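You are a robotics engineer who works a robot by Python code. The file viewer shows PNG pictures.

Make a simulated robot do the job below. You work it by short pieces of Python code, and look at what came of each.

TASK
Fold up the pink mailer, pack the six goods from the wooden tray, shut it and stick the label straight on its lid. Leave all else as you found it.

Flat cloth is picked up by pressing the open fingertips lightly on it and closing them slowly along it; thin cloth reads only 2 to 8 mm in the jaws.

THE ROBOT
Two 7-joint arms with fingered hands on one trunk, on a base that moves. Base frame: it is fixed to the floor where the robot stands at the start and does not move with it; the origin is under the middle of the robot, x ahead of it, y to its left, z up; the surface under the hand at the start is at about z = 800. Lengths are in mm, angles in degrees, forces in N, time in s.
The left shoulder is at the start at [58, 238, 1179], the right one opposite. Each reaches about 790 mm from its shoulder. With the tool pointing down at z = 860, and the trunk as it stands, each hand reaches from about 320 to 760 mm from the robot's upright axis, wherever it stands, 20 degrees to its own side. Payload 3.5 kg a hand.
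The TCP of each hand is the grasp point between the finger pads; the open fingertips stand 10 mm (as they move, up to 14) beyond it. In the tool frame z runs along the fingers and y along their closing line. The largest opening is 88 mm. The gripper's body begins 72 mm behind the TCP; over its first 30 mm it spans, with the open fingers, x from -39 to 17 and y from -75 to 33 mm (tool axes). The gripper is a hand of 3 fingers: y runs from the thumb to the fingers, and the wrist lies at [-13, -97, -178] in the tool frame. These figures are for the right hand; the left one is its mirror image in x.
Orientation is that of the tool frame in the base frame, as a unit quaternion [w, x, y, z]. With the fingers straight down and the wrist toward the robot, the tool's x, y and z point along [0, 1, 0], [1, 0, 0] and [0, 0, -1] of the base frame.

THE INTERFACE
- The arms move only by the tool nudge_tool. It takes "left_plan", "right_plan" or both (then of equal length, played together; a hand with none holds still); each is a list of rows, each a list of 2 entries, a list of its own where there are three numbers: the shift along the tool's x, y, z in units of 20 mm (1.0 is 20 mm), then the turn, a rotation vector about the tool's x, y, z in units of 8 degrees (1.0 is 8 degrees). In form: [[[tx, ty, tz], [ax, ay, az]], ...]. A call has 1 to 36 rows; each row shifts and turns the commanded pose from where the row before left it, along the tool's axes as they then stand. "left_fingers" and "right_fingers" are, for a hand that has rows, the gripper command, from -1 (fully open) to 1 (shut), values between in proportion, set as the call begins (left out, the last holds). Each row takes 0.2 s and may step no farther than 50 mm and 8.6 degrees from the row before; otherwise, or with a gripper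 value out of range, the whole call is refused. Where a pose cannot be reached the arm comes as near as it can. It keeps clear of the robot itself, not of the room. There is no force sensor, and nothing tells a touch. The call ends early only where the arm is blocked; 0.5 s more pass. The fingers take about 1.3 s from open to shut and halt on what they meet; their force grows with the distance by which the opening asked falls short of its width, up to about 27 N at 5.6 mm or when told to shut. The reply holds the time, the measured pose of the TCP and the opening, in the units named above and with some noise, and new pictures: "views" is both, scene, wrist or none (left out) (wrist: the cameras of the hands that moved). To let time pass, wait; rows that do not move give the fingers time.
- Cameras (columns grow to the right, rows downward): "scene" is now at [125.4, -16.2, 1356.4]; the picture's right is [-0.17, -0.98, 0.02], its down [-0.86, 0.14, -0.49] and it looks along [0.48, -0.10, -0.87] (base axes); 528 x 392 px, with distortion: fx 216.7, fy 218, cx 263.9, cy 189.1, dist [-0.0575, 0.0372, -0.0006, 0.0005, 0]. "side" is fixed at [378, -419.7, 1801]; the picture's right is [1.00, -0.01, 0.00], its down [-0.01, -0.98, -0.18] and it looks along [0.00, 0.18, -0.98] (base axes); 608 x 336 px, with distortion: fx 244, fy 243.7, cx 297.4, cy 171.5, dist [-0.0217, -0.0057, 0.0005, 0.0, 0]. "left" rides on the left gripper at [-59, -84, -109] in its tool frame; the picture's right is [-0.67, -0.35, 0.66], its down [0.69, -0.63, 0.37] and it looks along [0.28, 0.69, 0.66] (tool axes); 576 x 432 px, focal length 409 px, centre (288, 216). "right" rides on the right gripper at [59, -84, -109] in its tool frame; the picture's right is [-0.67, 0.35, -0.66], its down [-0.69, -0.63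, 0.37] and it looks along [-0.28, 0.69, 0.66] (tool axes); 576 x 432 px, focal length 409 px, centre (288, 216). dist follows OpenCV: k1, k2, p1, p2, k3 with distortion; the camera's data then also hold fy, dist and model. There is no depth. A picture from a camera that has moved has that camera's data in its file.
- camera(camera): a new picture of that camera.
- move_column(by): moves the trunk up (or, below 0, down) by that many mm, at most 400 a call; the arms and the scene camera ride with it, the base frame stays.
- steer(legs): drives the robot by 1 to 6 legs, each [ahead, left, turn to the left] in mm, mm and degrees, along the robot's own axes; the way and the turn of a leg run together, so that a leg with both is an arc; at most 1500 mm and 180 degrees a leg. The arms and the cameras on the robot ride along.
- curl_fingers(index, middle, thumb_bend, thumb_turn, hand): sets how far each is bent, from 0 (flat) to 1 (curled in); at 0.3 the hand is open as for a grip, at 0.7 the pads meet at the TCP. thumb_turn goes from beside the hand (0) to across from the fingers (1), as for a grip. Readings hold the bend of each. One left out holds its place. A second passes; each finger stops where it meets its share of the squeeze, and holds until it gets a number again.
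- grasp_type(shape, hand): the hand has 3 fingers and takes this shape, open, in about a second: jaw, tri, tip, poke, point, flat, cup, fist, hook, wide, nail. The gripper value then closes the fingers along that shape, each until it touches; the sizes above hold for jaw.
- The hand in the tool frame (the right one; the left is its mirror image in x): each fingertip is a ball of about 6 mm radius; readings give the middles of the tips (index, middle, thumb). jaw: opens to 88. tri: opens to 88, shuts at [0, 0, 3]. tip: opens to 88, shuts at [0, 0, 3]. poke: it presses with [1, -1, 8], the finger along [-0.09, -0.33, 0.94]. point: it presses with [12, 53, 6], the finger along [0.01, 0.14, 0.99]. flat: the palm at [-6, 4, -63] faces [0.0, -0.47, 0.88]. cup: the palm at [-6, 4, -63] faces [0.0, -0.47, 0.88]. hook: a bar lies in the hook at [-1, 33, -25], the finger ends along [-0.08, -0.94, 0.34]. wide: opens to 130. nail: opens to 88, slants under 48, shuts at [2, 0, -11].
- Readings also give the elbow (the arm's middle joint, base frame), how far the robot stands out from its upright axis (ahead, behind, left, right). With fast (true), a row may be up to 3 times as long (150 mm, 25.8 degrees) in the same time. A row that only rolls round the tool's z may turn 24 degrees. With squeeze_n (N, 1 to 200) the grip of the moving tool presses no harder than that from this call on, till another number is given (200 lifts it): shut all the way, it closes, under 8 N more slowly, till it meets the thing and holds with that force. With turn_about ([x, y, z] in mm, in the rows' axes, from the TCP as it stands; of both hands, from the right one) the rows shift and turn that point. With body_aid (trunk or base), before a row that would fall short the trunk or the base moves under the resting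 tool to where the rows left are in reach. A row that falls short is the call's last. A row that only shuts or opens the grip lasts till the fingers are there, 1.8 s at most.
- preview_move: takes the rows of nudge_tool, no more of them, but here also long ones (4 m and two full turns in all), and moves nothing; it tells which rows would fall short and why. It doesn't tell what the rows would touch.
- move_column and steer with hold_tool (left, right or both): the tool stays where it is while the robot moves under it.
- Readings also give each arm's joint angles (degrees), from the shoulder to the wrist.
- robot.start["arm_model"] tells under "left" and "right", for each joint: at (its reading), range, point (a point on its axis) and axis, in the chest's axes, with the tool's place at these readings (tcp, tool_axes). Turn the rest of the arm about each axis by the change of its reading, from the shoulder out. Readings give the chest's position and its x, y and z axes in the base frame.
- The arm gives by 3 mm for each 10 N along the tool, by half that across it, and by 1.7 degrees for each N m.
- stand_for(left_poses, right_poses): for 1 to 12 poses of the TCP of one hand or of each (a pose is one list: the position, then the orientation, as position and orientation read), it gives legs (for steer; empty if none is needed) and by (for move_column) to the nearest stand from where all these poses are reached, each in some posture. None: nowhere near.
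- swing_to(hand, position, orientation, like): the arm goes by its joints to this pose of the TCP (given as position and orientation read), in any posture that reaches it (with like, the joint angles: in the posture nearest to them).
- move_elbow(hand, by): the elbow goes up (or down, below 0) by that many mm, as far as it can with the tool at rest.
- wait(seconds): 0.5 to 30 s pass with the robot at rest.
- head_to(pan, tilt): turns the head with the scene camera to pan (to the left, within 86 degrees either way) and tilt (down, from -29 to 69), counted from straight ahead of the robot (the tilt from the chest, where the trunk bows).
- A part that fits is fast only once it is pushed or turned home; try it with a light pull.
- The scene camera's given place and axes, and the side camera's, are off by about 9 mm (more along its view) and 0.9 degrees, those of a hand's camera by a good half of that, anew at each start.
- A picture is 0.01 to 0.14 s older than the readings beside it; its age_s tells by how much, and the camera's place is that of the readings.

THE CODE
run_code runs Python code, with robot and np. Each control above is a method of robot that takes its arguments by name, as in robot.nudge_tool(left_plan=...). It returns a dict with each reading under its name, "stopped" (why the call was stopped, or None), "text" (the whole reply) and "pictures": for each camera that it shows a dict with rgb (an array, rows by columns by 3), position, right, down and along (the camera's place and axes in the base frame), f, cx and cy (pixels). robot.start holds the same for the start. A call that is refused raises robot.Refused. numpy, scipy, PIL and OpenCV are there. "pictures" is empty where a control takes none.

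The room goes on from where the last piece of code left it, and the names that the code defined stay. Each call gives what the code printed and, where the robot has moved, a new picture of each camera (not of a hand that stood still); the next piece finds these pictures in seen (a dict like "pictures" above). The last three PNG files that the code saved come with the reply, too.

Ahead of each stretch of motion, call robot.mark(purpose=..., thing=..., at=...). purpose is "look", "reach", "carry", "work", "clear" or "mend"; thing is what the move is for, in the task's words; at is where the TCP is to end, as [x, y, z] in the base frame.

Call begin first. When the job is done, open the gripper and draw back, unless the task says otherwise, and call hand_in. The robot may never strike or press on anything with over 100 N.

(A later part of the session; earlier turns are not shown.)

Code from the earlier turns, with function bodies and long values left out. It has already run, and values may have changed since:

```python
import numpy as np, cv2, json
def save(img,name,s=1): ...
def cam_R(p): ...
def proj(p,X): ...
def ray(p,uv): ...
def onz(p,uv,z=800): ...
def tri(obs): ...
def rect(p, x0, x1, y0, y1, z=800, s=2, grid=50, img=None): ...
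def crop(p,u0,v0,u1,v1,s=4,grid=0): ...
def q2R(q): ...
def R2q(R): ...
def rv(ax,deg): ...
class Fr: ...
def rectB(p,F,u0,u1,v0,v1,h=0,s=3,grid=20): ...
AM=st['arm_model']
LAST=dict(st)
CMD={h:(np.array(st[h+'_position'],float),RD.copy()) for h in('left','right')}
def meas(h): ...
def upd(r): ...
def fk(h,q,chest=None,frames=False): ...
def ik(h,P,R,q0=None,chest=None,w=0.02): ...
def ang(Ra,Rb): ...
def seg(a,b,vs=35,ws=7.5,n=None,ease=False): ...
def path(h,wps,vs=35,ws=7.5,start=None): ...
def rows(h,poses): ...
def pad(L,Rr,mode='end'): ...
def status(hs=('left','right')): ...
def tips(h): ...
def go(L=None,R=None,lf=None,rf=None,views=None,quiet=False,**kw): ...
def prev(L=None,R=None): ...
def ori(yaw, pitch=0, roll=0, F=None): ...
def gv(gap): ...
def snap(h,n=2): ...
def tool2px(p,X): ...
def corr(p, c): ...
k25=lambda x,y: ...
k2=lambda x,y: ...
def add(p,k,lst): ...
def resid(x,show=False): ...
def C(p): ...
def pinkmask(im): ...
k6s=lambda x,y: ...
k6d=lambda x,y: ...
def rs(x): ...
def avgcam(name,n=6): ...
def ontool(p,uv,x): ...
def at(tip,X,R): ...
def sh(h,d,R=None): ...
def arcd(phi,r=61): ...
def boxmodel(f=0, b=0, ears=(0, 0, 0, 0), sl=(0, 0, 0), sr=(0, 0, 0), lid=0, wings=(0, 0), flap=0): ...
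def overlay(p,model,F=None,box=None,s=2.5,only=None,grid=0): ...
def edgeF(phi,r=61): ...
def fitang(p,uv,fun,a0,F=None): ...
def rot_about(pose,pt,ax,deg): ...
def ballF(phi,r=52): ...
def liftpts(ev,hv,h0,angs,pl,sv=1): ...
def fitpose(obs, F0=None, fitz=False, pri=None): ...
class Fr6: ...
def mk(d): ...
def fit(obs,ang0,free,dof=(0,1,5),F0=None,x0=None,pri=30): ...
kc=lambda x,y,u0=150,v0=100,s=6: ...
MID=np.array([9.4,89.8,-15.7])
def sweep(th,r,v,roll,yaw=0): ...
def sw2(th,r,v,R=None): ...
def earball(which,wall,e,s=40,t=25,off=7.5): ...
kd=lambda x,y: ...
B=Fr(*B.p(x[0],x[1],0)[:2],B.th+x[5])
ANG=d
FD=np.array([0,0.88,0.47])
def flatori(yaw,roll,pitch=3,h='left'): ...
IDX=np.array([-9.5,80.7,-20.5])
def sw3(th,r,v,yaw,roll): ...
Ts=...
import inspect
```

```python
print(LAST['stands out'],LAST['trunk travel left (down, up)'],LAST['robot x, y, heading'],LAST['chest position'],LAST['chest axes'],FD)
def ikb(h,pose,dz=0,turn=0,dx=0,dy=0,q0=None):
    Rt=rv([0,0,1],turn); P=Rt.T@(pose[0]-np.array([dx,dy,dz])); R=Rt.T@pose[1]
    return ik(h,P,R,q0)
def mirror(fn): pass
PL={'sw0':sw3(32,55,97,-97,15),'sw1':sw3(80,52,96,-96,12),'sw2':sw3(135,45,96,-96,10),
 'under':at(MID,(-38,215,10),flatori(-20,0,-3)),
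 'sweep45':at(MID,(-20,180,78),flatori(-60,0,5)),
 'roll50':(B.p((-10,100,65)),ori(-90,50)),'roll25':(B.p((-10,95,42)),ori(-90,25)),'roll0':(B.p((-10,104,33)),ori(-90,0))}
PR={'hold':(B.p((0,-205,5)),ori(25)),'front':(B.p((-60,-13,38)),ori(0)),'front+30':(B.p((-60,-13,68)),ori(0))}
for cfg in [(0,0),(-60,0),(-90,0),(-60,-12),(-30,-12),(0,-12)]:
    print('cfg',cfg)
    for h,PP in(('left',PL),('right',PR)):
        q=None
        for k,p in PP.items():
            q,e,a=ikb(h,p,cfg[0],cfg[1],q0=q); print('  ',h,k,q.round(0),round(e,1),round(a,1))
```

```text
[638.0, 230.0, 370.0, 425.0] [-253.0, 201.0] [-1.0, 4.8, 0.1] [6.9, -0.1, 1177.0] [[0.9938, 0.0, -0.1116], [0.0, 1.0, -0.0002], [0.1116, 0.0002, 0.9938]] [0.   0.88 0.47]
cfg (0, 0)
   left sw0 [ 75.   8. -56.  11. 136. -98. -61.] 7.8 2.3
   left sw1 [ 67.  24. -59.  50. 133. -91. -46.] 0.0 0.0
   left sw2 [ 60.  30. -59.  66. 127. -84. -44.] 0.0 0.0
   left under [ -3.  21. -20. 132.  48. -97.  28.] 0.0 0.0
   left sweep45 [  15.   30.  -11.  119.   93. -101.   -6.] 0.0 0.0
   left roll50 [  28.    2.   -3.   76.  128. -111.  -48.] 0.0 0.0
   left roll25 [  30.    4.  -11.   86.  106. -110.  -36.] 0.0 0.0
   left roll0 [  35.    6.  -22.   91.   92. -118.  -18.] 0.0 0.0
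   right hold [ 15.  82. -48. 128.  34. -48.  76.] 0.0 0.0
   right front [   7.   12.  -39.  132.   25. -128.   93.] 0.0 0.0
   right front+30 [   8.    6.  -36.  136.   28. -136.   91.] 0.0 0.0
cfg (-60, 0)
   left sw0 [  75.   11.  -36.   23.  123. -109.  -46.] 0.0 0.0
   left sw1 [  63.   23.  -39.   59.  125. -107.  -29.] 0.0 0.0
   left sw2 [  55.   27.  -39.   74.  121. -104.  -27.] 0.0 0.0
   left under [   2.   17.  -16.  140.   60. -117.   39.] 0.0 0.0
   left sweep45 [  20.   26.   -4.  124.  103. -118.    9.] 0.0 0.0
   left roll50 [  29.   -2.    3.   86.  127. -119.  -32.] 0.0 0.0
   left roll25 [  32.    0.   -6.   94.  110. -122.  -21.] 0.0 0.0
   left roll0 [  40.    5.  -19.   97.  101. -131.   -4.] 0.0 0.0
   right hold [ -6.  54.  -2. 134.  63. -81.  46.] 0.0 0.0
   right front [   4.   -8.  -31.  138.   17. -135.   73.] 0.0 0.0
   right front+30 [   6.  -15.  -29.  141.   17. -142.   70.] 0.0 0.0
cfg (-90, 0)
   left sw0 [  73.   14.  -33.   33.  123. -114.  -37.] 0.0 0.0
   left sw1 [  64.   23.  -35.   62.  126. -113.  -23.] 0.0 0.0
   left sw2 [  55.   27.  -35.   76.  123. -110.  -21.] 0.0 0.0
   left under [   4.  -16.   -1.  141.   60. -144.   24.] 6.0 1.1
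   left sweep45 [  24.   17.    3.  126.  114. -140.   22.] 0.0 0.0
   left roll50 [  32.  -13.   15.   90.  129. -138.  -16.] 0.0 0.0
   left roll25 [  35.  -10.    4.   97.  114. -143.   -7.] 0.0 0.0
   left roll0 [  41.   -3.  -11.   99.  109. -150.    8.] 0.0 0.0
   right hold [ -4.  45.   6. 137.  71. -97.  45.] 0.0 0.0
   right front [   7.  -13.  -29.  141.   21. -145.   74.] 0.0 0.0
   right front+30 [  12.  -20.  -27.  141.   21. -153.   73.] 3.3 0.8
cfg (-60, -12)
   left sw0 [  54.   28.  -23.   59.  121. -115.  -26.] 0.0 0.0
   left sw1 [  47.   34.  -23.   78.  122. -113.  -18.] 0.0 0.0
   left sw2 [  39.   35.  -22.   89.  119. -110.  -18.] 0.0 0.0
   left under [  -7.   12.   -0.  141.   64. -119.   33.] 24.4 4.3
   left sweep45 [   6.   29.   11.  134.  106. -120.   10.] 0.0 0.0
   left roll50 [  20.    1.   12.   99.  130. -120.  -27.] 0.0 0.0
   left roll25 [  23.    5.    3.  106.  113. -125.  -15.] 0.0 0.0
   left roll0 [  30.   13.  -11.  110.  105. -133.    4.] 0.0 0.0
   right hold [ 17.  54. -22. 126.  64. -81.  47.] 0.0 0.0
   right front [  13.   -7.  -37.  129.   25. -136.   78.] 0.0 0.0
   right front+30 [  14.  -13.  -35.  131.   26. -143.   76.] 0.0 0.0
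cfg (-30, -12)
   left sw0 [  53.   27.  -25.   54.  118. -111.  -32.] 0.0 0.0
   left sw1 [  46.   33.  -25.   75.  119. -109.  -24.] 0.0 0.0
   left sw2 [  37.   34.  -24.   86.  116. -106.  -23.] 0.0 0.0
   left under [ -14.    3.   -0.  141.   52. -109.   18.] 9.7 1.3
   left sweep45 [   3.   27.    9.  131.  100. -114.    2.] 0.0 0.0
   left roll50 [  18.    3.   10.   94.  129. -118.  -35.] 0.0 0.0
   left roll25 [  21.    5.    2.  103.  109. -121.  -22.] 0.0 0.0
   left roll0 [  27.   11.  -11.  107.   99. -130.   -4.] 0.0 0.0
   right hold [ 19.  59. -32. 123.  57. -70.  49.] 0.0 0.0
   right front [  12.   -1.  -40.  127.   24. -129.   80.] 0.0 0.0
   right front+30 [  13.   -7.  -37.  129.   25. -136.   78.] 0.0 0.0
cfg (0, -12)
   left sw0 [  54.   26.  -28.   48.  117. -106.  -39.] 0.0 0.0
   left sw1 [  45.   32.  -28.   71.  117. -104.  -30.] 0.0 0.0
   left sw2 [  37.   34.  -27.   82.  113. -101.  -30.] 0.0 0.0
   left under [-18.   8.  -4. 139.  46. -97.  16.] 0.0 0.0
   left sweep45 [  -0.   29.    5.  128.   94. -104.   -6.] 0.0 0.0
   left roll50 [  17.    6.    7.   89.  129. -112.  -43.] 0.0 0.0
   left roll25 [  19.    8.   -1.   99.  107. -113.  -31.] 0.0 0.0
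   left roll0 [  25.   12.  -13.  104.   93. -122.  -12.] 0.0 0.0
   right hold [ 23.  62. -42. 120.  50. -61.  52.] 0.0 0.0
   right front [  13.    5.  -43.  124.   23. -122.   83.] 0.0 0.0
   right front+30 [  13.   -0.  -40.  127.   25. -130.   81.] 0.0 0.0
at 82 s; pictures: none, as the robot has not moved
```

```python
robot.mark(purpose='reach',thing='back wall of the pink mailer',at=list(map(float,sw3(35,54,97,-97,15)[0])))
r=upd(robot.move_column(by=-50,hold_tool='both')); print(r['stopped'],LAST['chest position'],LAST['chest axes'],LAST['time']); status()
```

```text
None [23.5, 0.4, 1125.1] [[0.9855, 0.0, -0.1694], [0.0, 1.0, -0.0002], [0.1694, 0.0002, 0.9855]] 83.1
left B [ 13.5 207.9  41.5] err [-0.4 -0.1  3.5] aerr [ 0.1  0.2 -0.1] gap 56.2 bend [0.0, 0.0, 0.93, 0.32] q [54.8, 30.6, -32.8, 64.1, 143.9, -116.8, 27.5] elb [310.1, 331.0, 956.9]
   tips(B) [[69.9, 145.9, 43.9], [76.9, 145.3, 24.1], [25.8, 182.7, 85.2]] tool [[-9.7, 80.7, -20.7], [8.9, 89.0, -15.4], [-43.0, 18.2, -22.7]]
right B [-67.3 -13.3  38.6] err [-0.8  0.5  0.6] aerr [0.2 0.1 0. ] gap 59.8 bend [0.43, 0.43, 0.43, 0.99] q [17.4, 13.4, -41.8, 142.9, 55.4, -164.3, 122.7] elb [126.9, -282.9, 828.1]
   tips(B) [[-31.8, -8.4, 35.0], [-32.6, -22.3, 35.5], [-102.9, -13.1, 35.6]] tool [[4.5, 35.5, 3.6], [-9.4, 34.6, 3.0], [0.6, -35.6, 3.1]]
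at 83 s; pictures: scene, side
```

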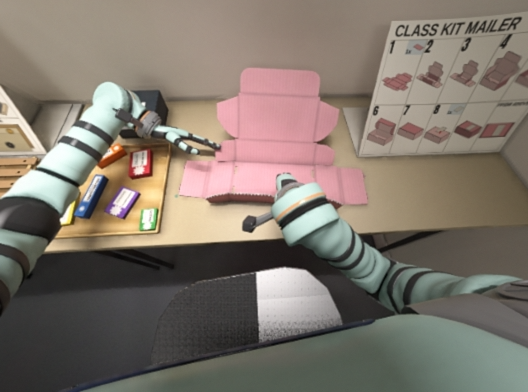

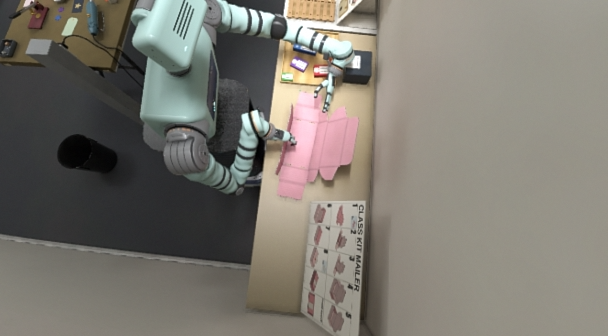

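```python
Rw=path('right',[(B.p((-64,-30,66)),ori(4,8)),(B.p((-52,-70,90)),ori(10,10)),(B.p((-20,-150,90)),ori(20,5)),(B.p((0,-205,45)),ori(25)),(B.p((0,-205,14)),ori(25))])
Lw=path('left',[sh('left',(0,28,0)),sw3(34,55,172,-97,15)])
print(len(Rw),len(Lw))
r=prev(R=Rw); r=prev(L=Lw+[sw3(34,55,97,-97,15),sw3(80,52,96,-96,12),sw3(135,45,96,-96,10)])
q=None
for p in Rw:
    q,e,a=ik('right',p[0],p[1],q); print(B.inv(p[0]).round(0),q.round(0),round(e,1))
```

```text
11 9
right hand would fall short: row 1, 2, 3, 4, 5, 6, 7, 8, 9, 10 (row 1: joint 4 at its end (1 is at the shoulder); short by 7.0 mm and 2.0 degrees; another posture of the arm reaches the last pose; with body_aid the robot looks for a place from which the rows are in reach)
right fingertips at the last pose, as now bent (base frame): [[395.0, -293.0, 810.0], [398.0, -307.0, 811.0], [326.0, -314.0, 811.0]]
every row is in reach
left fingertips at the last pose, as now bent (base frame): [[447.0, -16.0, 832.0], [463.0, -29.0, 825.0], [430.0, 52.0, 836.0]]
[-65. -22.  52.] [  -7.  -20.  -33.  141.   -7. -113.   46.] 11.2
[-64. -30.  66.] [  -7.  -20.  -34.  141.  -12. -109.   43.] 22.1
[-58. -50.  78.] [  -1.  -20.  -29.  141.   -7. -114.   41.] 36.1
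[-52. -70.  90.] [   6.  -20.  -21.  141.    3. -123.   39.] 48.9
[-41. -97.  90.] [  16.  -20.   -1.  141.   27. -138.   37.] 53.2
[ -31. -123.   90.] [  16.   25.    0.  141.   79. -138.   73.] 46.8
[ -20. -150.   90.] [   9.   53.    0.  141.   79. -103.   66.] 34.3
[ -13. -168.   75.] [  2.  61.   0. 141.  73. -89.  61.] 22.8
[  -7. -187.   60.] [ -3.  66.   0. 141.  68. -80.  59.] 10.4
[  -0. -205.   45.] [ -7.  66.   2. 140.  67. -77.  54.] 0.0
[  -0. -205.   14.] [ -8.  62.  -2. 137.  60. -74.  50.] 0.0
at 83 s; pictures: scene, side
```

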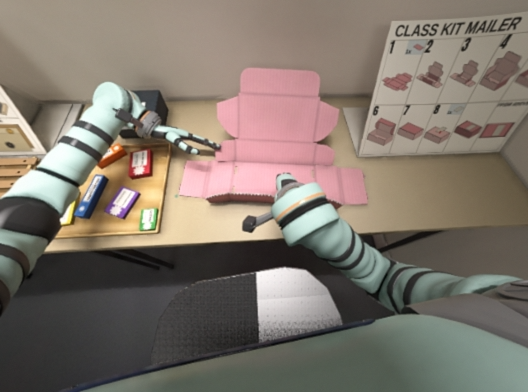

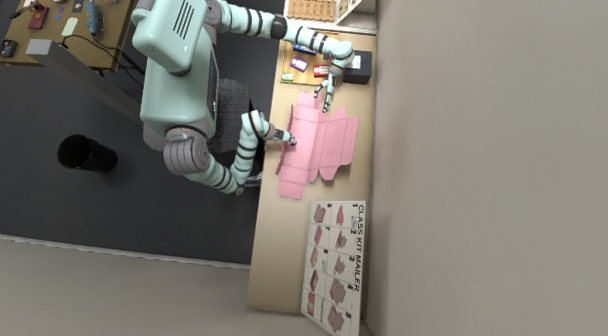

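```python
PR={'front':(B.p((-60,-13,38)),ori(0)),'front+30':(B.p((-60,-13,68)),ori(0)),'up':(B.p((-52,-70,90)),ori(10,0)),'up2':(B.p((-20,-150,90)),ori(20,0)),'hold':(B.p((0,-205,5)),ori(25))}
PL['under']=at(MID,(-38,215,10),flatori(-35,0,-3))
for cfg in [(0,-12,0,0),(0,-12,-25,5),(0,-12,-40,8),(0,-15,-25,5),(30,-12,-25,5)]:
    print('cfg',cfg)
    for h,PP in(('left',PL),('right',PR)):
        q=None
        for k,p in PP.items():
            q,e,a=ikb(h,p,cfg[0],cfg[1],cfg[2],cfg[3],q0=q); print('  ',h,k,q.round(0),round(e,1),round(a,1))
p=avgcam('scene',3)
for uv in [(105,255),(160,282),(175,275),(420,240),(430,255),(155,360),(180,295),(290,268),(335,300),(345,335)]:
    print(uv,np.round(onz(C(p),uv,0)),np.round(onz(C(p),uv,250)))
save(crop(p,60,200,500,392,2.5,20),'a.png',1)
```

```text
cfg (0, -12, 0, 0)
   left sw0 [  53.   30.  -22.   65.  120. -115.  -23.] 0.0 0.0
   left sw1 [  46.   35.  -22.   83.  121. -113.  -16.] 0.0 0.0
   left sw2 [  38.   36.  -21.   93.  118. -110.  -16.] 0.0 0.0
   left under [ -9.  36.   0. 141.  74. -97.  22.] 11.6 2.5
   left sweep45 [  3.  43.   6. 136. 100. -98.   5.] 0.0 0.0
   left roll50 [  19.   12.    2.  102.  130. -104.  -37.] 0.0 0.0
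   left roll25 [  23.   17.   -6.  110.  111. -107.  -21.] 0.0 0.0
   left roll0 [  33.   24.  -19.  114.  103. -117.    1.] 0.0 0.0
   right front [  30.   12.  -49.  132.   56. -154.  118.] 0.0 0.0
   right front+30 [  24.   -1.  -41.  134.   50. -161.  106.] 0.0 0.0
   right up [  13.  -20.  -20.  141.   31. -144.   49.] 4.0 0.8
   right up2 [  21.   -4.    3.  141.   74. -157.   55.] 0.7 0.1
   right hold [  11.    3.   10.  129.   62. -119.   18.] 0.0 0.0
cfg (0, -12, -25, 5)
   left sw0 [  59.   29.  -25.   54.  121. -113.  -30.] 0.0 0.0
   left sw1 [  51.   35.  -25.   74.  122. -111.  -21.] 0.0 0.0
   left sw2 [  43.   36.  -24.   86.  119. -108.  -20.] 0.0 0.0
   left under [  -5.   24.    3.  141.   74. -109.   22.] 0.0 0.0
   left sweep45 [   9.   34.    8.  131.  103. -110.    7.] 0.0 0.0
   left roll50 [  24.    6.    9.   96.  129. -114.  -33.] 0.0 0.0
   left roll25 [  27.   10.    0.  104.  112. -117.  -19.] 0.0 0.0
   left roll0 [  35.   17.  -13.  107.  103. -126.   -0.] 0.0 0.0
   right front [  34.   14.  -46.  129.   55. -148.  115.] 0.0 0.0
   right front+30 [  31.    5.  -40.  131.   59. -160.  113.] 0.0 0.0
   right up [  30.   14.  -28.  139.   72. -156.  100.] 0.0 0.0
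   right up2 [  25.   22.   -8.  136.   76. -136.   65.] 0.0 0.0
   right hold [  14.   23.   -1.  124.   64. -105.   29.] 0.0 0.0
cfg (0, -12, -40, 8)
   left sw0 [  63.   28.  -27.   46.  122. -111.  -34.] 0.0 0.0
   left sw1 [  55.   35.  -27.   69.  123. -109.  -24.] 0.0 0.0
   left sw2 [  46.   37.  -26.   82.  120. -106.  -23.] 0.0 0.0
   left under [  -2.   27.    2.  138.   74. -108.   23.] 0.0 0.0
   left sweep45 [  11.   35.    7.  129.  102. -109.    6.] 0.0 0.0
   left roll50 [  26.    7.    9.   92.  129. -113.  -34.] 0.0 0.0
   left roll25 [  30.   11.    0.  100.  111. -116.  -21.] 0.0 0.0
   left roll0 [  37.   17.  -13.  104.  103. -125.   -3.] 0.0 0.0
   right front [  36.   15.  -45.  126.   55. -144.  113.] 0.0 0.0
   right front+30 [  34.    7.  -39.  128.   59. -156.  112.] 0.0 0.0
   right up [  33.   17.  -28.  136.   71. -151.   98.] 0.0 0.0
   right up2 [  28.   24.   -9.  133.   75. -131.   64.] 0.0 0.0
   right hold [  16.   26.   -3.  121.   64. -102.   30.] 0.0 0.0
cfg (0, -15, -25, 5)
   left sw0 [  55.   32.  -22.   60.  121. -114.  -27.] 0.0 0.0
   left sw1 [  47.   37.  -21.   78.  122. -112.  -19.] 0.0 0.0
   left sw2 [  39.   38.  -20.   89.  119. -109.  -19.] 0.0 0.0
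   left under [ -9.  40.   1. 141.  72. -93.  26.] 4.5 1.0
   left sweep45 [  3.  47.   7. 133. 100. -93.   3.] 0.0 0.0
   left roll50 [  20.   15.    4.   99.  131. -102.  -39.] 0.0 0.0
   left roll25 [  25.   21.   -4.  107.  112. -104.  -23.] 0.0 0.0
   left roll0 [  34.   28.  -17.  111.  103. -114.   -2.] 0.0 0.0
   right front [  36.   13.  -48.  126.   55. -145.  113.] 0.0 0.0
   right front+30 [  33.    5.  -42.  128.   58. -157.  112.] 0.0 0.0
   right up [  33.   14.  -31.  136.   71. -152.   98.] 0.0 0.0
   right up2 [  29.   23.  -12.  134.   75. -132.   65.] 0.0 0.0
   right hold [  17.   25.   -6.  121.   64. -103.   31.] 0.0 0.0
cfg (30, -12, -25, 5)
   left sw0 [  59.   28.  -27.   49.  119. -108.  -36.] 0.0 0.0
   left sw1 [  51.   34.  -27.   71.  120. -106.  -27.] 0.0 0.0
   left sw2 [  42.   36.  -26.   83.  116. -103.  -26.] 0.0 0.0
   left under [  -8.   22.    1.  137.   68. -102.   14.] 0.0 0.0
   left sweep45 [   6.   33.    6.  129.   98. -105.   -0.] 0.0 0.0
   left roll50 [  22.    7.    7.   91.  129. -111.  -40.] 0.0 0.0
   left roll25 [  25.   10.   -1.  100.  109. -113.  -26.] 0.0 0.0
   left roll0 [  32.   15.  -13.  105.   98. -123.   -7.] 0.0 0.0
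   right front [  34.   18.  -51.  126.   49. -137.  113.] 0.0 0.0
   right front+30 [  32.   13.  -45.  129.   54. -147.  112.] 0.0 0.0
   right up [  32.   25.  -36.  137.   63. -137.   97.] 0.0 0.0
   right up2 [  24.   37.  -18.  134.   68. -114.   65.] 0.0 0.0
   right hold [ 14.  39. -14. 120.  60. -85.  34.] 0.0 0.0
(105, 255) [[499. 811.   0.]] [[432. 650. 250.]]
(160, 282) [[302. 495.   0.]] [[274. 395. 250.]]
(175, 275) [[326. 413.   0.]] [[292. 329. 250.]]
(420, 240) [[  273. -1065.     0.]] [[ 250. -863.  250.]]
(430, 255) [[  179. -1082.     0.]] [[ 174. -877.  250.]]
(155, 360) [[-46. 507.   0.]] [[ -7. 405. 250.]]
(180, 295) [[219. 387.   0.]] [[206. 308. 250.]]
(290, 268) [[ 256. -230.    0.]] [[ 237. -190.  250.]]
(335, 300) [[  52. -435.    0.]] [[  71. -355.  250.]]
(345, 335) [[-112. -437.    0.]] [[ -61. -357.  250.]]
at 83 s; pictures: a.png
```

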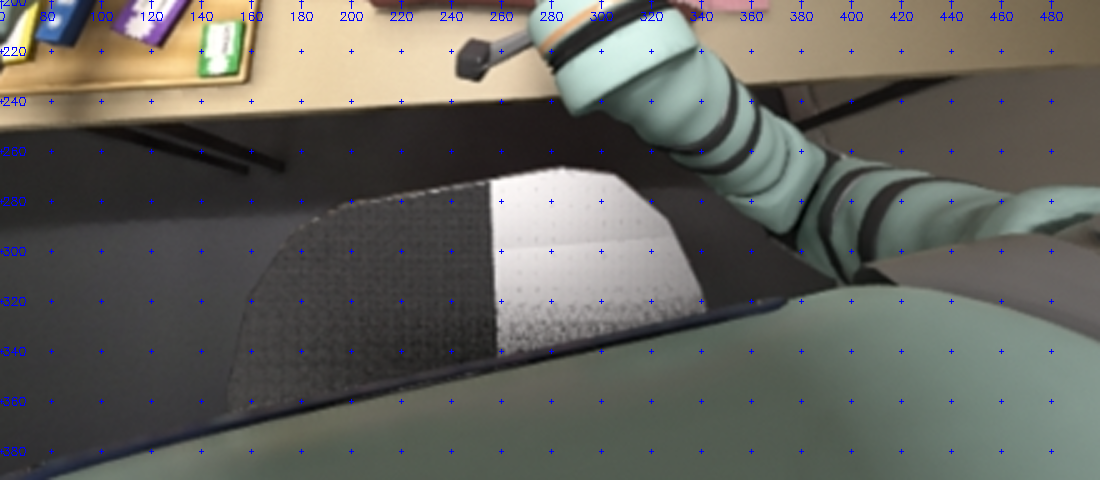

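```python
robot.mark(purpose='reach',thing='right side panel of the pink mailer',at=list(map(float,B.p((0,-205,8)))))
r=upd(robot.steer(legs=[[-40,0,-12]],hold_tool='both')); print(r['stopped'],LAST['robot x, y, heading'],LAST['chest position'],LAST['chest axes'],LAST['time']); status()
r=prev(R=Rw); r=prev(L=Lw+[sw3(34,55,97,-97,15),sw3(80,52,96,-96,12),sw3(135,45,96,-96,10)])
ps=avgcam('scene',4); pd=avgcam('side',4)
save(overlay(ps,mk(ANG),box=(120,40,440,260),s=3.5),'a.png',1)
```

```text
None [-40.5, 7.2, -11.8] [-16.3, -0.3, 1125.2] [[0.9648, -0.2013, -0.1694], [0.2041, 0.9789, -0.0007], [0.166, -0.0339, 0.9855]] 85.2
left B [ 12.7 209.8  39. ] err [-1.2  1.9  1. ] aerr [-0.1  0.1  0.2] gap 56.2 bend [0.0, 0.0, 0.91, 0.32] q [47.0, 42.3, -26.4, 67.0, 146.7, -114.3, 25.7] elb [310.0, 340.0, 962.7]
   tips(B) [[69.4, 148.1, 41.7], [76.4, 147.5, 21.9], [25.0, 185.0, 82.9]] tool [[-9.7, 80.7, -20.7], [8.9, 89.0, -15.4], [-43.0, 18.2, -22.7]]
right B [-67. -12.  39.] err [-0.5  1.7  1. ] aerr [-0.3  0.1  0.3] gap 59.8 bend [0.43, 0.43, 0.43, 0.99] q [36.0, 14.5, -47.2, 127.5, 57.3, -147.7, 116.2] elb [119.7, -309.0, 861.5]
   tips(B) [[-31.6, -7.0, 35.3], [-32.3, -20.9, 36.0], [-102.6, -12.0, 35.9]] tool [[4.5, 35.5, 3.6], [-9.4, 34.6, 3.0], [0.6, -35.6, 3.1]]
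every row is in reach
right fingertips at the last pose, as now bent (base frame): [[396.0, -292.0, 811.0], [399.0, -306.0, 812.0], [328.0, -313.0, 812.0]]
every row is in reach
left fingertips at the last pose, as now bent (base frame): [[448.0, -15.0, 833.0], [463.0, -27.0, 825.0], [430.0, 54.0, 836.0]]
at 85 s; pictures: scene, side, a.png
```

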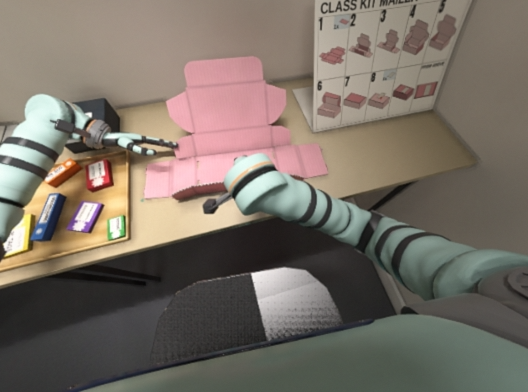

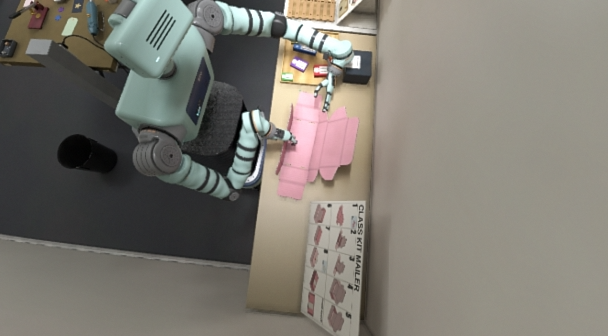

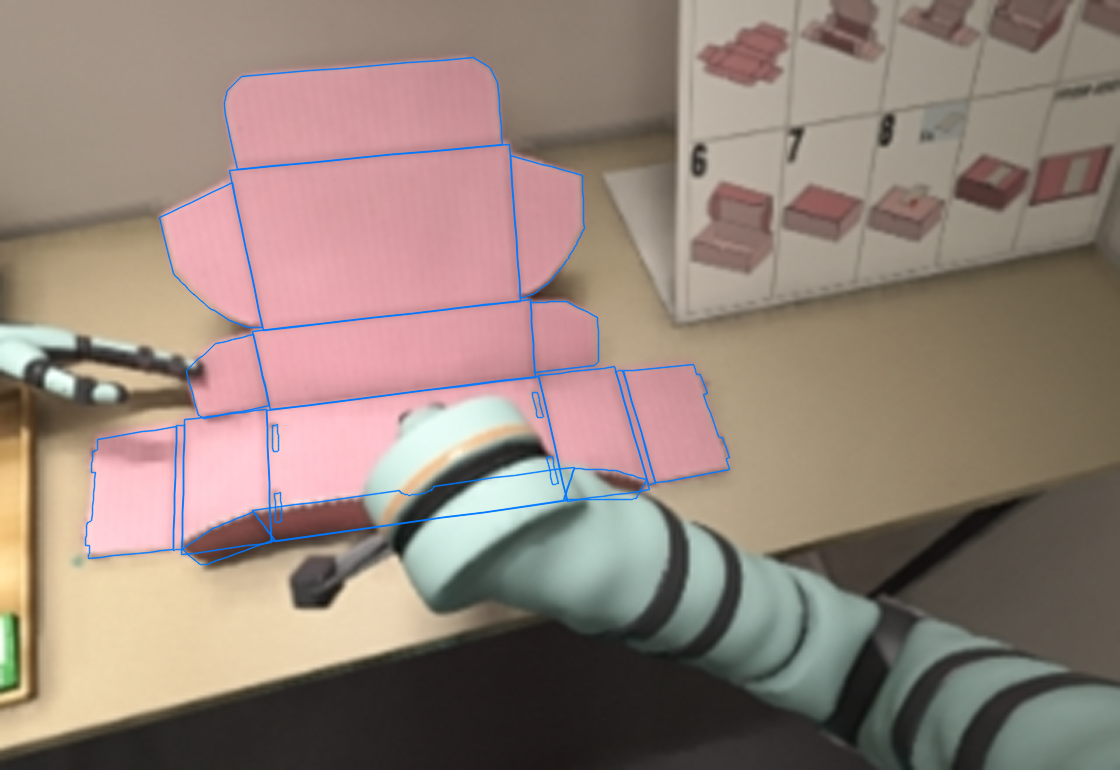

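```python
def sw4(th,r,v,yaw,roll,pitch=3):
    t=np.radians(th); return at(IDX,(56.5+r*np.cos(t),v,r*np.sin(t)-1),flatori(yaw,roll,pitch))
Rw=path('right',[(B.p((-64,-22,68)),ori(3,0)),(B.p((-54,-60,88)),ori(8,0)),(B.p((-22,-150,86)),ori(18,0),45),(B.p((0,-205,48)),ori(25)),(B.p((0,-205,16)),ori(25)),(B.p((0,-205,6)),ori(25)),(B.p((0,-205,-1)),ori(25))])
Lw=path('left',[sh('left',(0,22,0)),sw4(35,54,167,-93,15,0),sw4(34,55,97,-97,15,3)+(24,)])
print(len(Rw),len(Lw))
robot.mark(purpose='reach',thing='right side panel (hold) and back wall of the pink mailer',at=list(map(float,B.p((0,-205,8)))))
go(Lw,Rw,rf=gv(70))
pl=snap('left'); save(overlay(pl,mk(ANG),s=1.8),'a.png',1)
ps=avgcam('scene',3); save(overlay(ps,mk(ANG),box=(60,40,400,260),s=3.2),'b.png',1)
```

```text
12 12
t 88.7
left B [103.8 179.6   7.8] err [-2.7  2.8  3.2] aerr [0.2 0.2 0.3] gap 56.4 bend [0.0, 0.0, 0.93, 0.3] q [61.1, 26.9, -20.7, 49.2, 119.2, -117.0, -29.6] elb [348.2, 243.6, 980.5]
   tips(B) [[99.8, 99.7, 33.0], [116.6, 91.2, 23.7], [67.6, 162.3, 40.7]] tool [[-9.7, 80.7, -20.7], [8.9, 89.0, -15.4], [-43.0, 18.2, -22.7]]
right B [   4.3 -201.2   11.7] err [ 4.3  3.8 12.7] aerr [-0.5 -0.7  0.1] gap 67.7 bend [0.39, 0.38, 0.39, 0.99] q [18.0, 32.6, -8.0, 121.8, 64.5, -98.5, 35.7] elb [22.6, -410.7, 873.0]
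   tips(B) [[37.8, -179.5, 8.8], [46.4, -192.8, 10.3], [-33.8, -219.0, 9.7]] tool [[5.5, 39.5, 3.1], [-10.3, 41.7, 1.8], [0.0, -42.0, 1.7]]
at 89 s; pictures: scene, right, left, side, a.png, b.png
```

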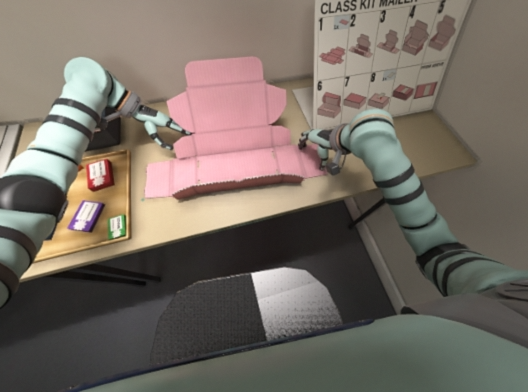

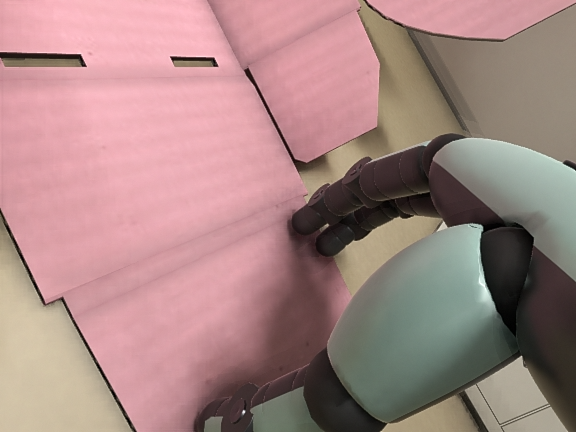

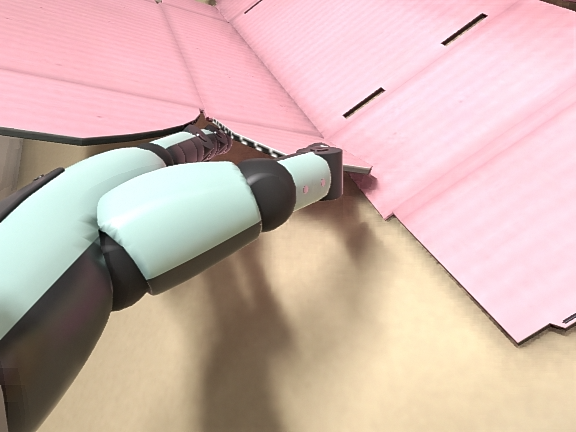

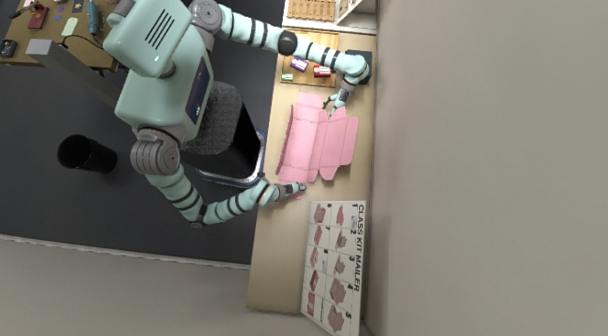

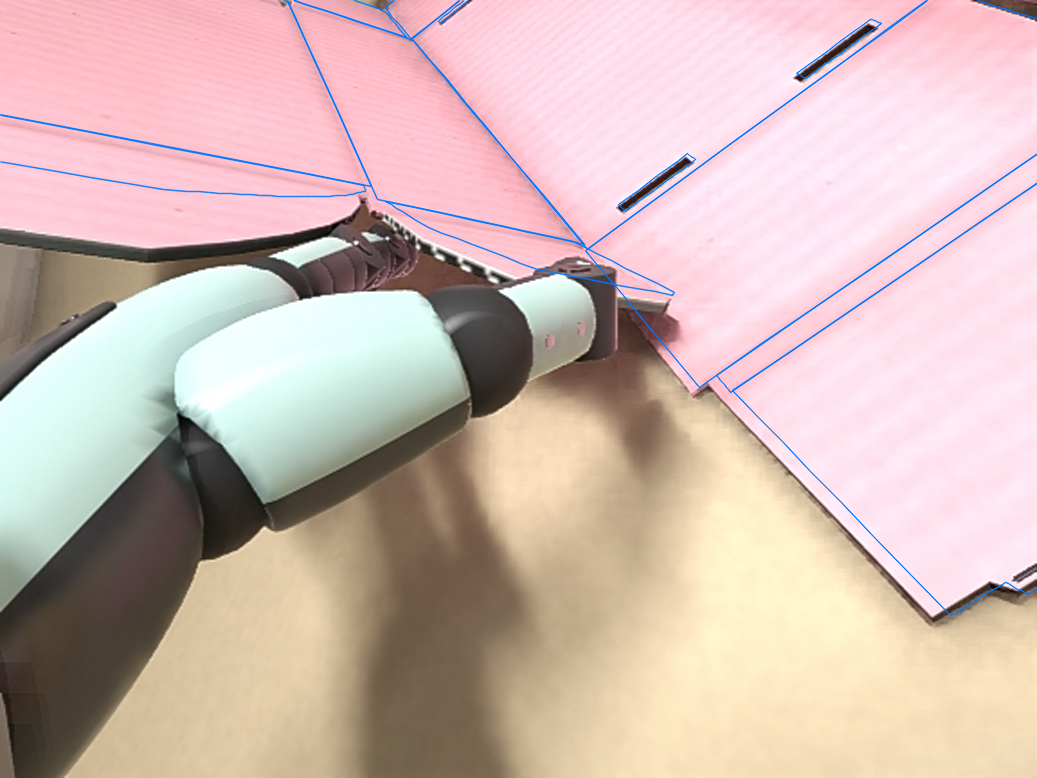

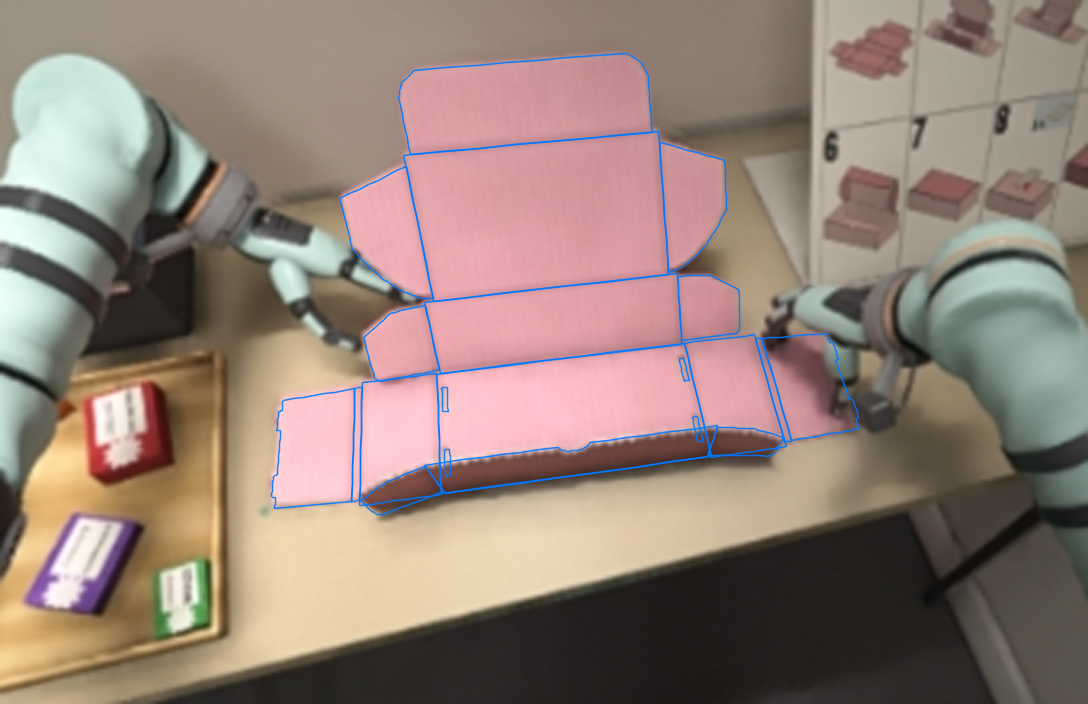

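```python
robot.mark(purpose='work',thing='back wall of the pink mailer (fold)',at=list(map(float,sw4(132,44,95,-97,10)[0])))
ths=np.r_[np.linspace(42,126,11),130,132]
Lw=[]
for th in ths:
    k=(th-42)/90; P,R_=sw4(th,np.interp(th,[42,75,132],[54,54,44]),95,-97,15-5*k,3); Lw.append((P+B.R@np.array([1.5,0,-1.5]),R_))
SW=Lw
go(Lw)
pl=snap('left'); ps=avgcam('scene',3); pr=snap('right')
A=dict(ANG); A['b']=135; A['wL']=0; A['eBL']=3
save(overlay(pl,mk(A),s=1.6),'a.png',1); save(overlay(ps,mk(A),box=(60,40,400,260),s=3.2),'b.png',1); save(overlay(pr,mk(A),s=1.6),'c.png',1)
```

```text
t 91.8
left B [ 37.7 178.    8.2] err [-0.2  3.7  3.4] aerr [-0.4  0.4  0.9] gap 59.8 bend [0.0, 0.0, 0.91, 0.32] q [45.5, 32.4, -19.0, 80.0, 119.3, -114.7, -20.1] elb [303.3, 301.1, 927.4]
   tips(B) [[32.5, 96.7, 38.6], [46.9, 89.7, 26.7], [-2.6, 163.7, 38.0]] tool [[-7.5, 83.0, -25.1], [8.9, 89.0, -15.4], [-44.2, 16.9, -22.0]]
at 92 s; pictures: scene, left, side, a.png, b.png, c.png
```

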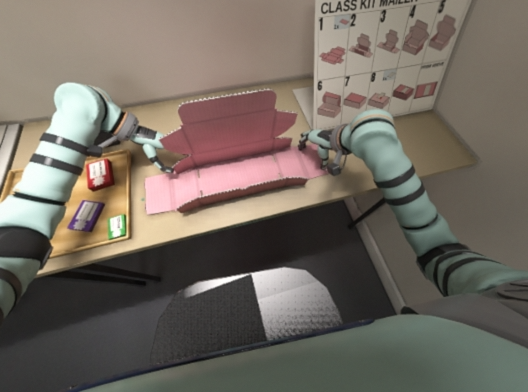

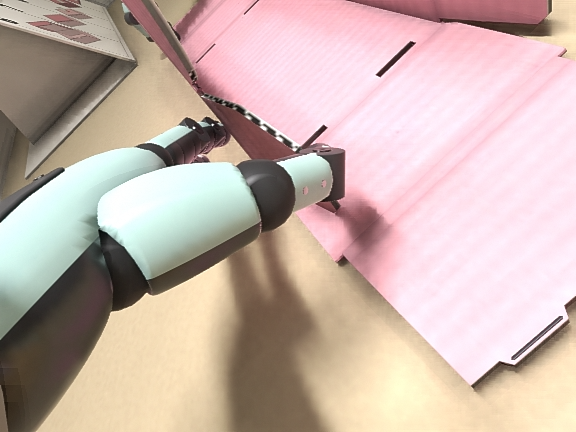

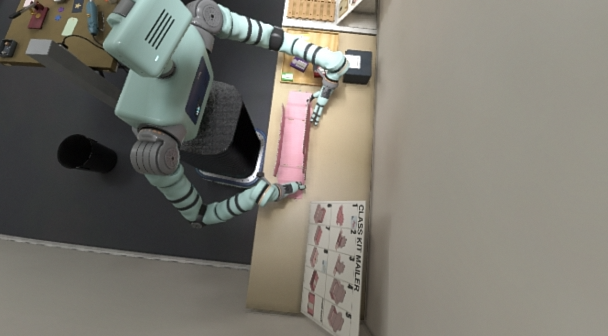

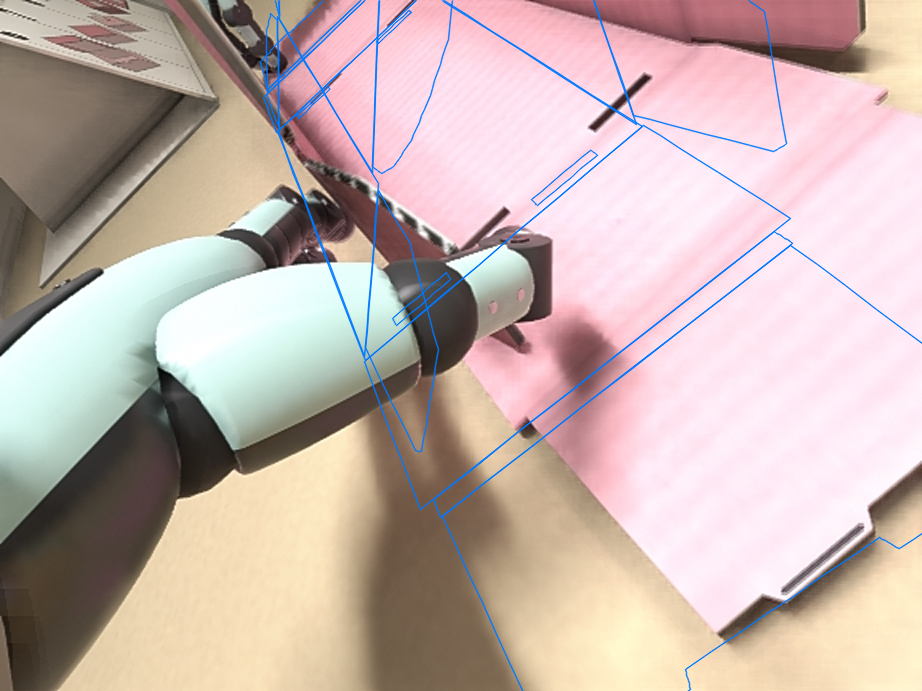

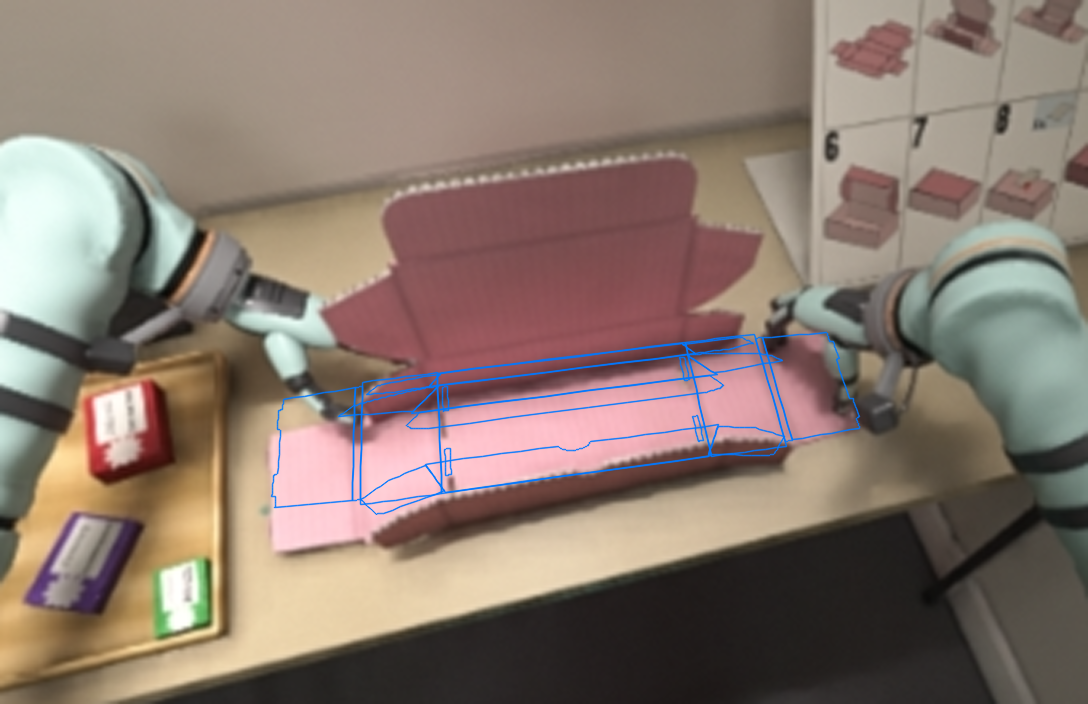

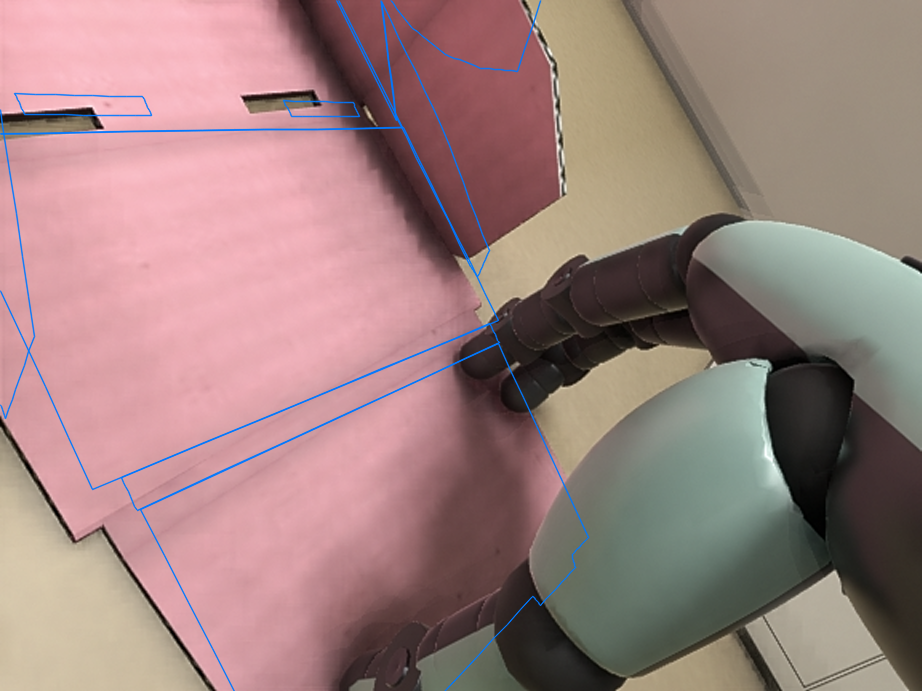

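```python
status()
k16=lambda x,y:(x/1.6-.5,y/1.6-.5)
ks=lambda x,y:(60+x/3.2-.5,40+y/3.2-.5)
obs=[(pl,k16(593,129),'slot-11',(0,3)),(pl,k16(649,76),'slot-11',(1,2)),(pl,k16(506,209),'slot11',(0,3)),(pl,k16(718,632),'innerL',1),
(pr,k16(244,104),'slot1-1',(0,3)),(pr,k16(317,98),'slot1-1',(1,2)),(pr,k16(97,118),'slot-1-1',(0,3)),(pr,k16(77,538),'outerR',2),(pr,k16(480,307),'outerR',1),
(pr,k16(562,195),'eBR',3),(pr,k16(554,65),'eBR',4),(ps,ks(408,187),'flap',3),(ps,ks(676,155),'flap',4),(ps,ks(393,265),'lid',1),(ps,ks(693,218),'lid',2),(ps,ks(275,551),'innerL',10)]
A=dict(ANG); A.update(b=105,wL=0,eBL=10)
x,A=fit(obs,A,['b','lid','eBR'])
F=Fr6(B,x)
save(overlay(pl,mk(A),F,s=1.6),'a.png',1); save(overlay(ps,mk(A),F,box=(60,40,400,260),s=3.2),'b.png',1); save(overlay(pr,mk(A),F,s=1.6),'c.png',1)
```

```text
left B [ 37.7 178.    8.2] err [-0.2  3.7  3.4] aerr [-0.4  0.4  0.9] gap 59.8 bend [0.0, 0.0, 0.91, 0.32] q [45.5, 32.4, -19.0, 80.0, 119.3, -114.7, -20.1] elb [303.3, 301.1, 927.4]
   tips(B) [[32.5, 96.7, 38.6], [46.9, 89.7, 26.7], [-2.6, 163.7, 38.0]] tool [[-7.5, 83.0, -25.1], [8.9, 89.0, -15.4], [-44.2, 16.9, -22.0]]
right B [   2.  -201.6   11.8] err [ 2.   3.4 12.8] aerr [-0.1 -0.6  0.6] gap 70.3 bend [0.4, 0.4, 0.37, 1.0] q [17.9, 32.8, -7.9, 121.9, 65.0, -98.2, 35.1] elb [18.9, -409.9, 867.4]
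   tips(B) [[34.7, -179.4, 8.0], [42.3, -192.0, 8.5], [-32.8, -223.8, 8.4]] tool [[5.9, 39.0, 4.1], [-8.7, 40.4, 3.7], [-4.9, -41.0, 3.0]]
pose [-19.   -1.9   0.    0.    0.    4.5] {'b': 98.3, 'lid': -4.9, 'eBR': -2.2} res [3.  3.  3.  5.1 1.7 1.9 0.4 1.6 2.  2.4 1.7 7.2 3.6 3.1 0.4 2.3]
at 92 s; pictures: a.png, b.png, c.png
```

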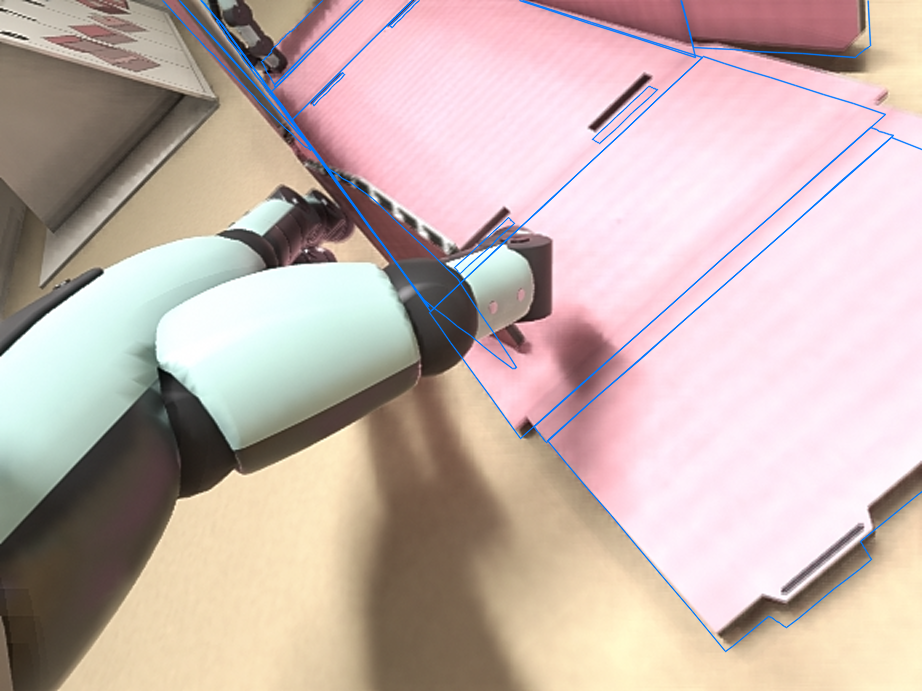

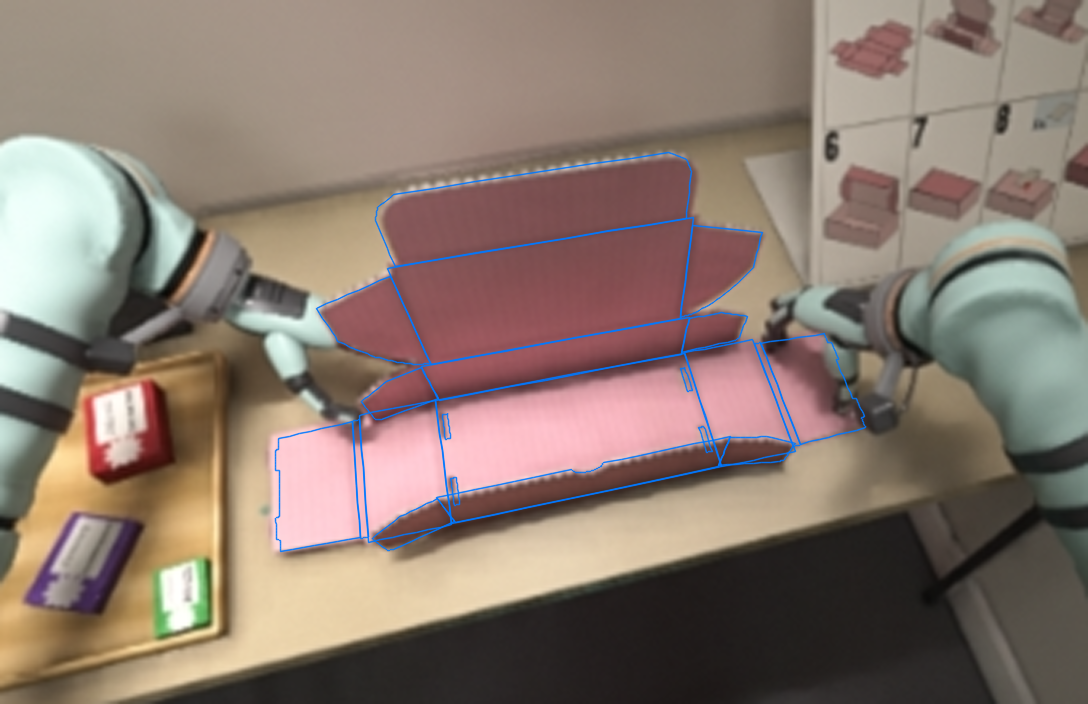

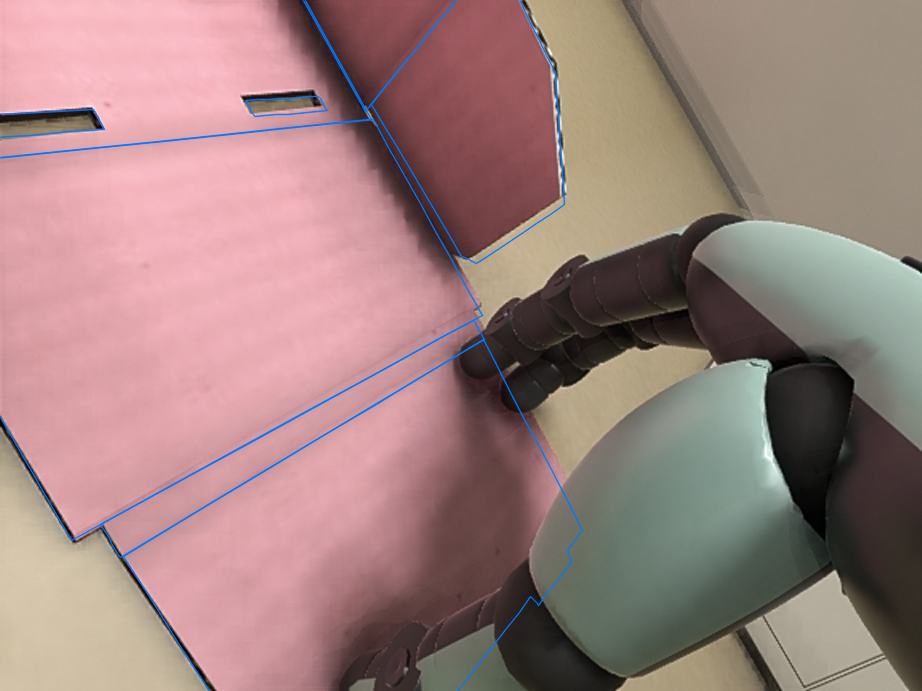

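```python
def sw5(u,h,v=95,yaw=-97,roll=5,pitch=3): return at(IDX,(u,v,h),flatori(yaw,roll,pitch))
print(B.inv(CMD['left'][0]+CMD['left'][1]@np.array(IDX)))
Lw=[sw5(22,31,94,-96,9),sw5(15,29,94,-95,8),sw5(8,26,94,-95,6),sw5(2,22,94,-94,5),sw5(-2,18.5,94,-94,4),sw5(-3,17,94,-94,4)]
robot.mark(purpose='work',thing='back wall of the pink mailer (fold)',at=list(map(float,Lw[-1][0])))
go(Lw)
pl=snap('left'); ps=avgcam('scene',3); pr=snap('right'); status(['right'])
A['b']=135
save(overlay(pl,mk(A),F,s=1.6),'a.png',1); save(overlay(ps,mk(A),F,box=(60,40,400,260),s=3.2),'b.png',1); save(overlay(pr,mk(A),F,s=1.6),'c.png',1)
```

```text
[28.55825332 95.         30.19837232]
t 93.8
left B [  7.6 175.8  -3.8] err [-0.5  2.7  4.4] aerr [-0.5  0.4  0.9] gap 55.0 bend [0.07, 0.0, 0.88, 0.33] q [36.7, 33.0, -16.8, 92.5, 112.9, -109.9, -21.7] elb [268.9, 321.0, 906.7]
   tips(B) [[2.2, 101.7, 15.5], [15.7, 87.7, 16.3], [-34.7, 162.2, 23.2]] tool [[-4.8, 75.3, -14.5], [8.9, 89.0, -15.4], [-43.7, 16.2, -23.1]]
right B [   2.1 -200.3   11.8] err [ 2.1  4.7 12.8] aerr [ 0.2 -1.2  1.1] gap 69.3 bend [0.4, 0.39, 0.38, 1.0] q [17.5, 32.8, -7.7, 121.9, 64.8, -97.3, 34.2] elb [19.5, -409.5, 867.7]
   tips(B) [[34.0, -177.9, 8.8], [42.9, -189.1, 9.5], [-33.3, -225.3, 8.6]] tool [[6.1, 38.4, 3.7], [-7.9, 41.4, 3.2], [-6.9, -42.9, 2.4]]
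at 94 s; pictures: scene, left, side, a.png, b.png, c.png
```

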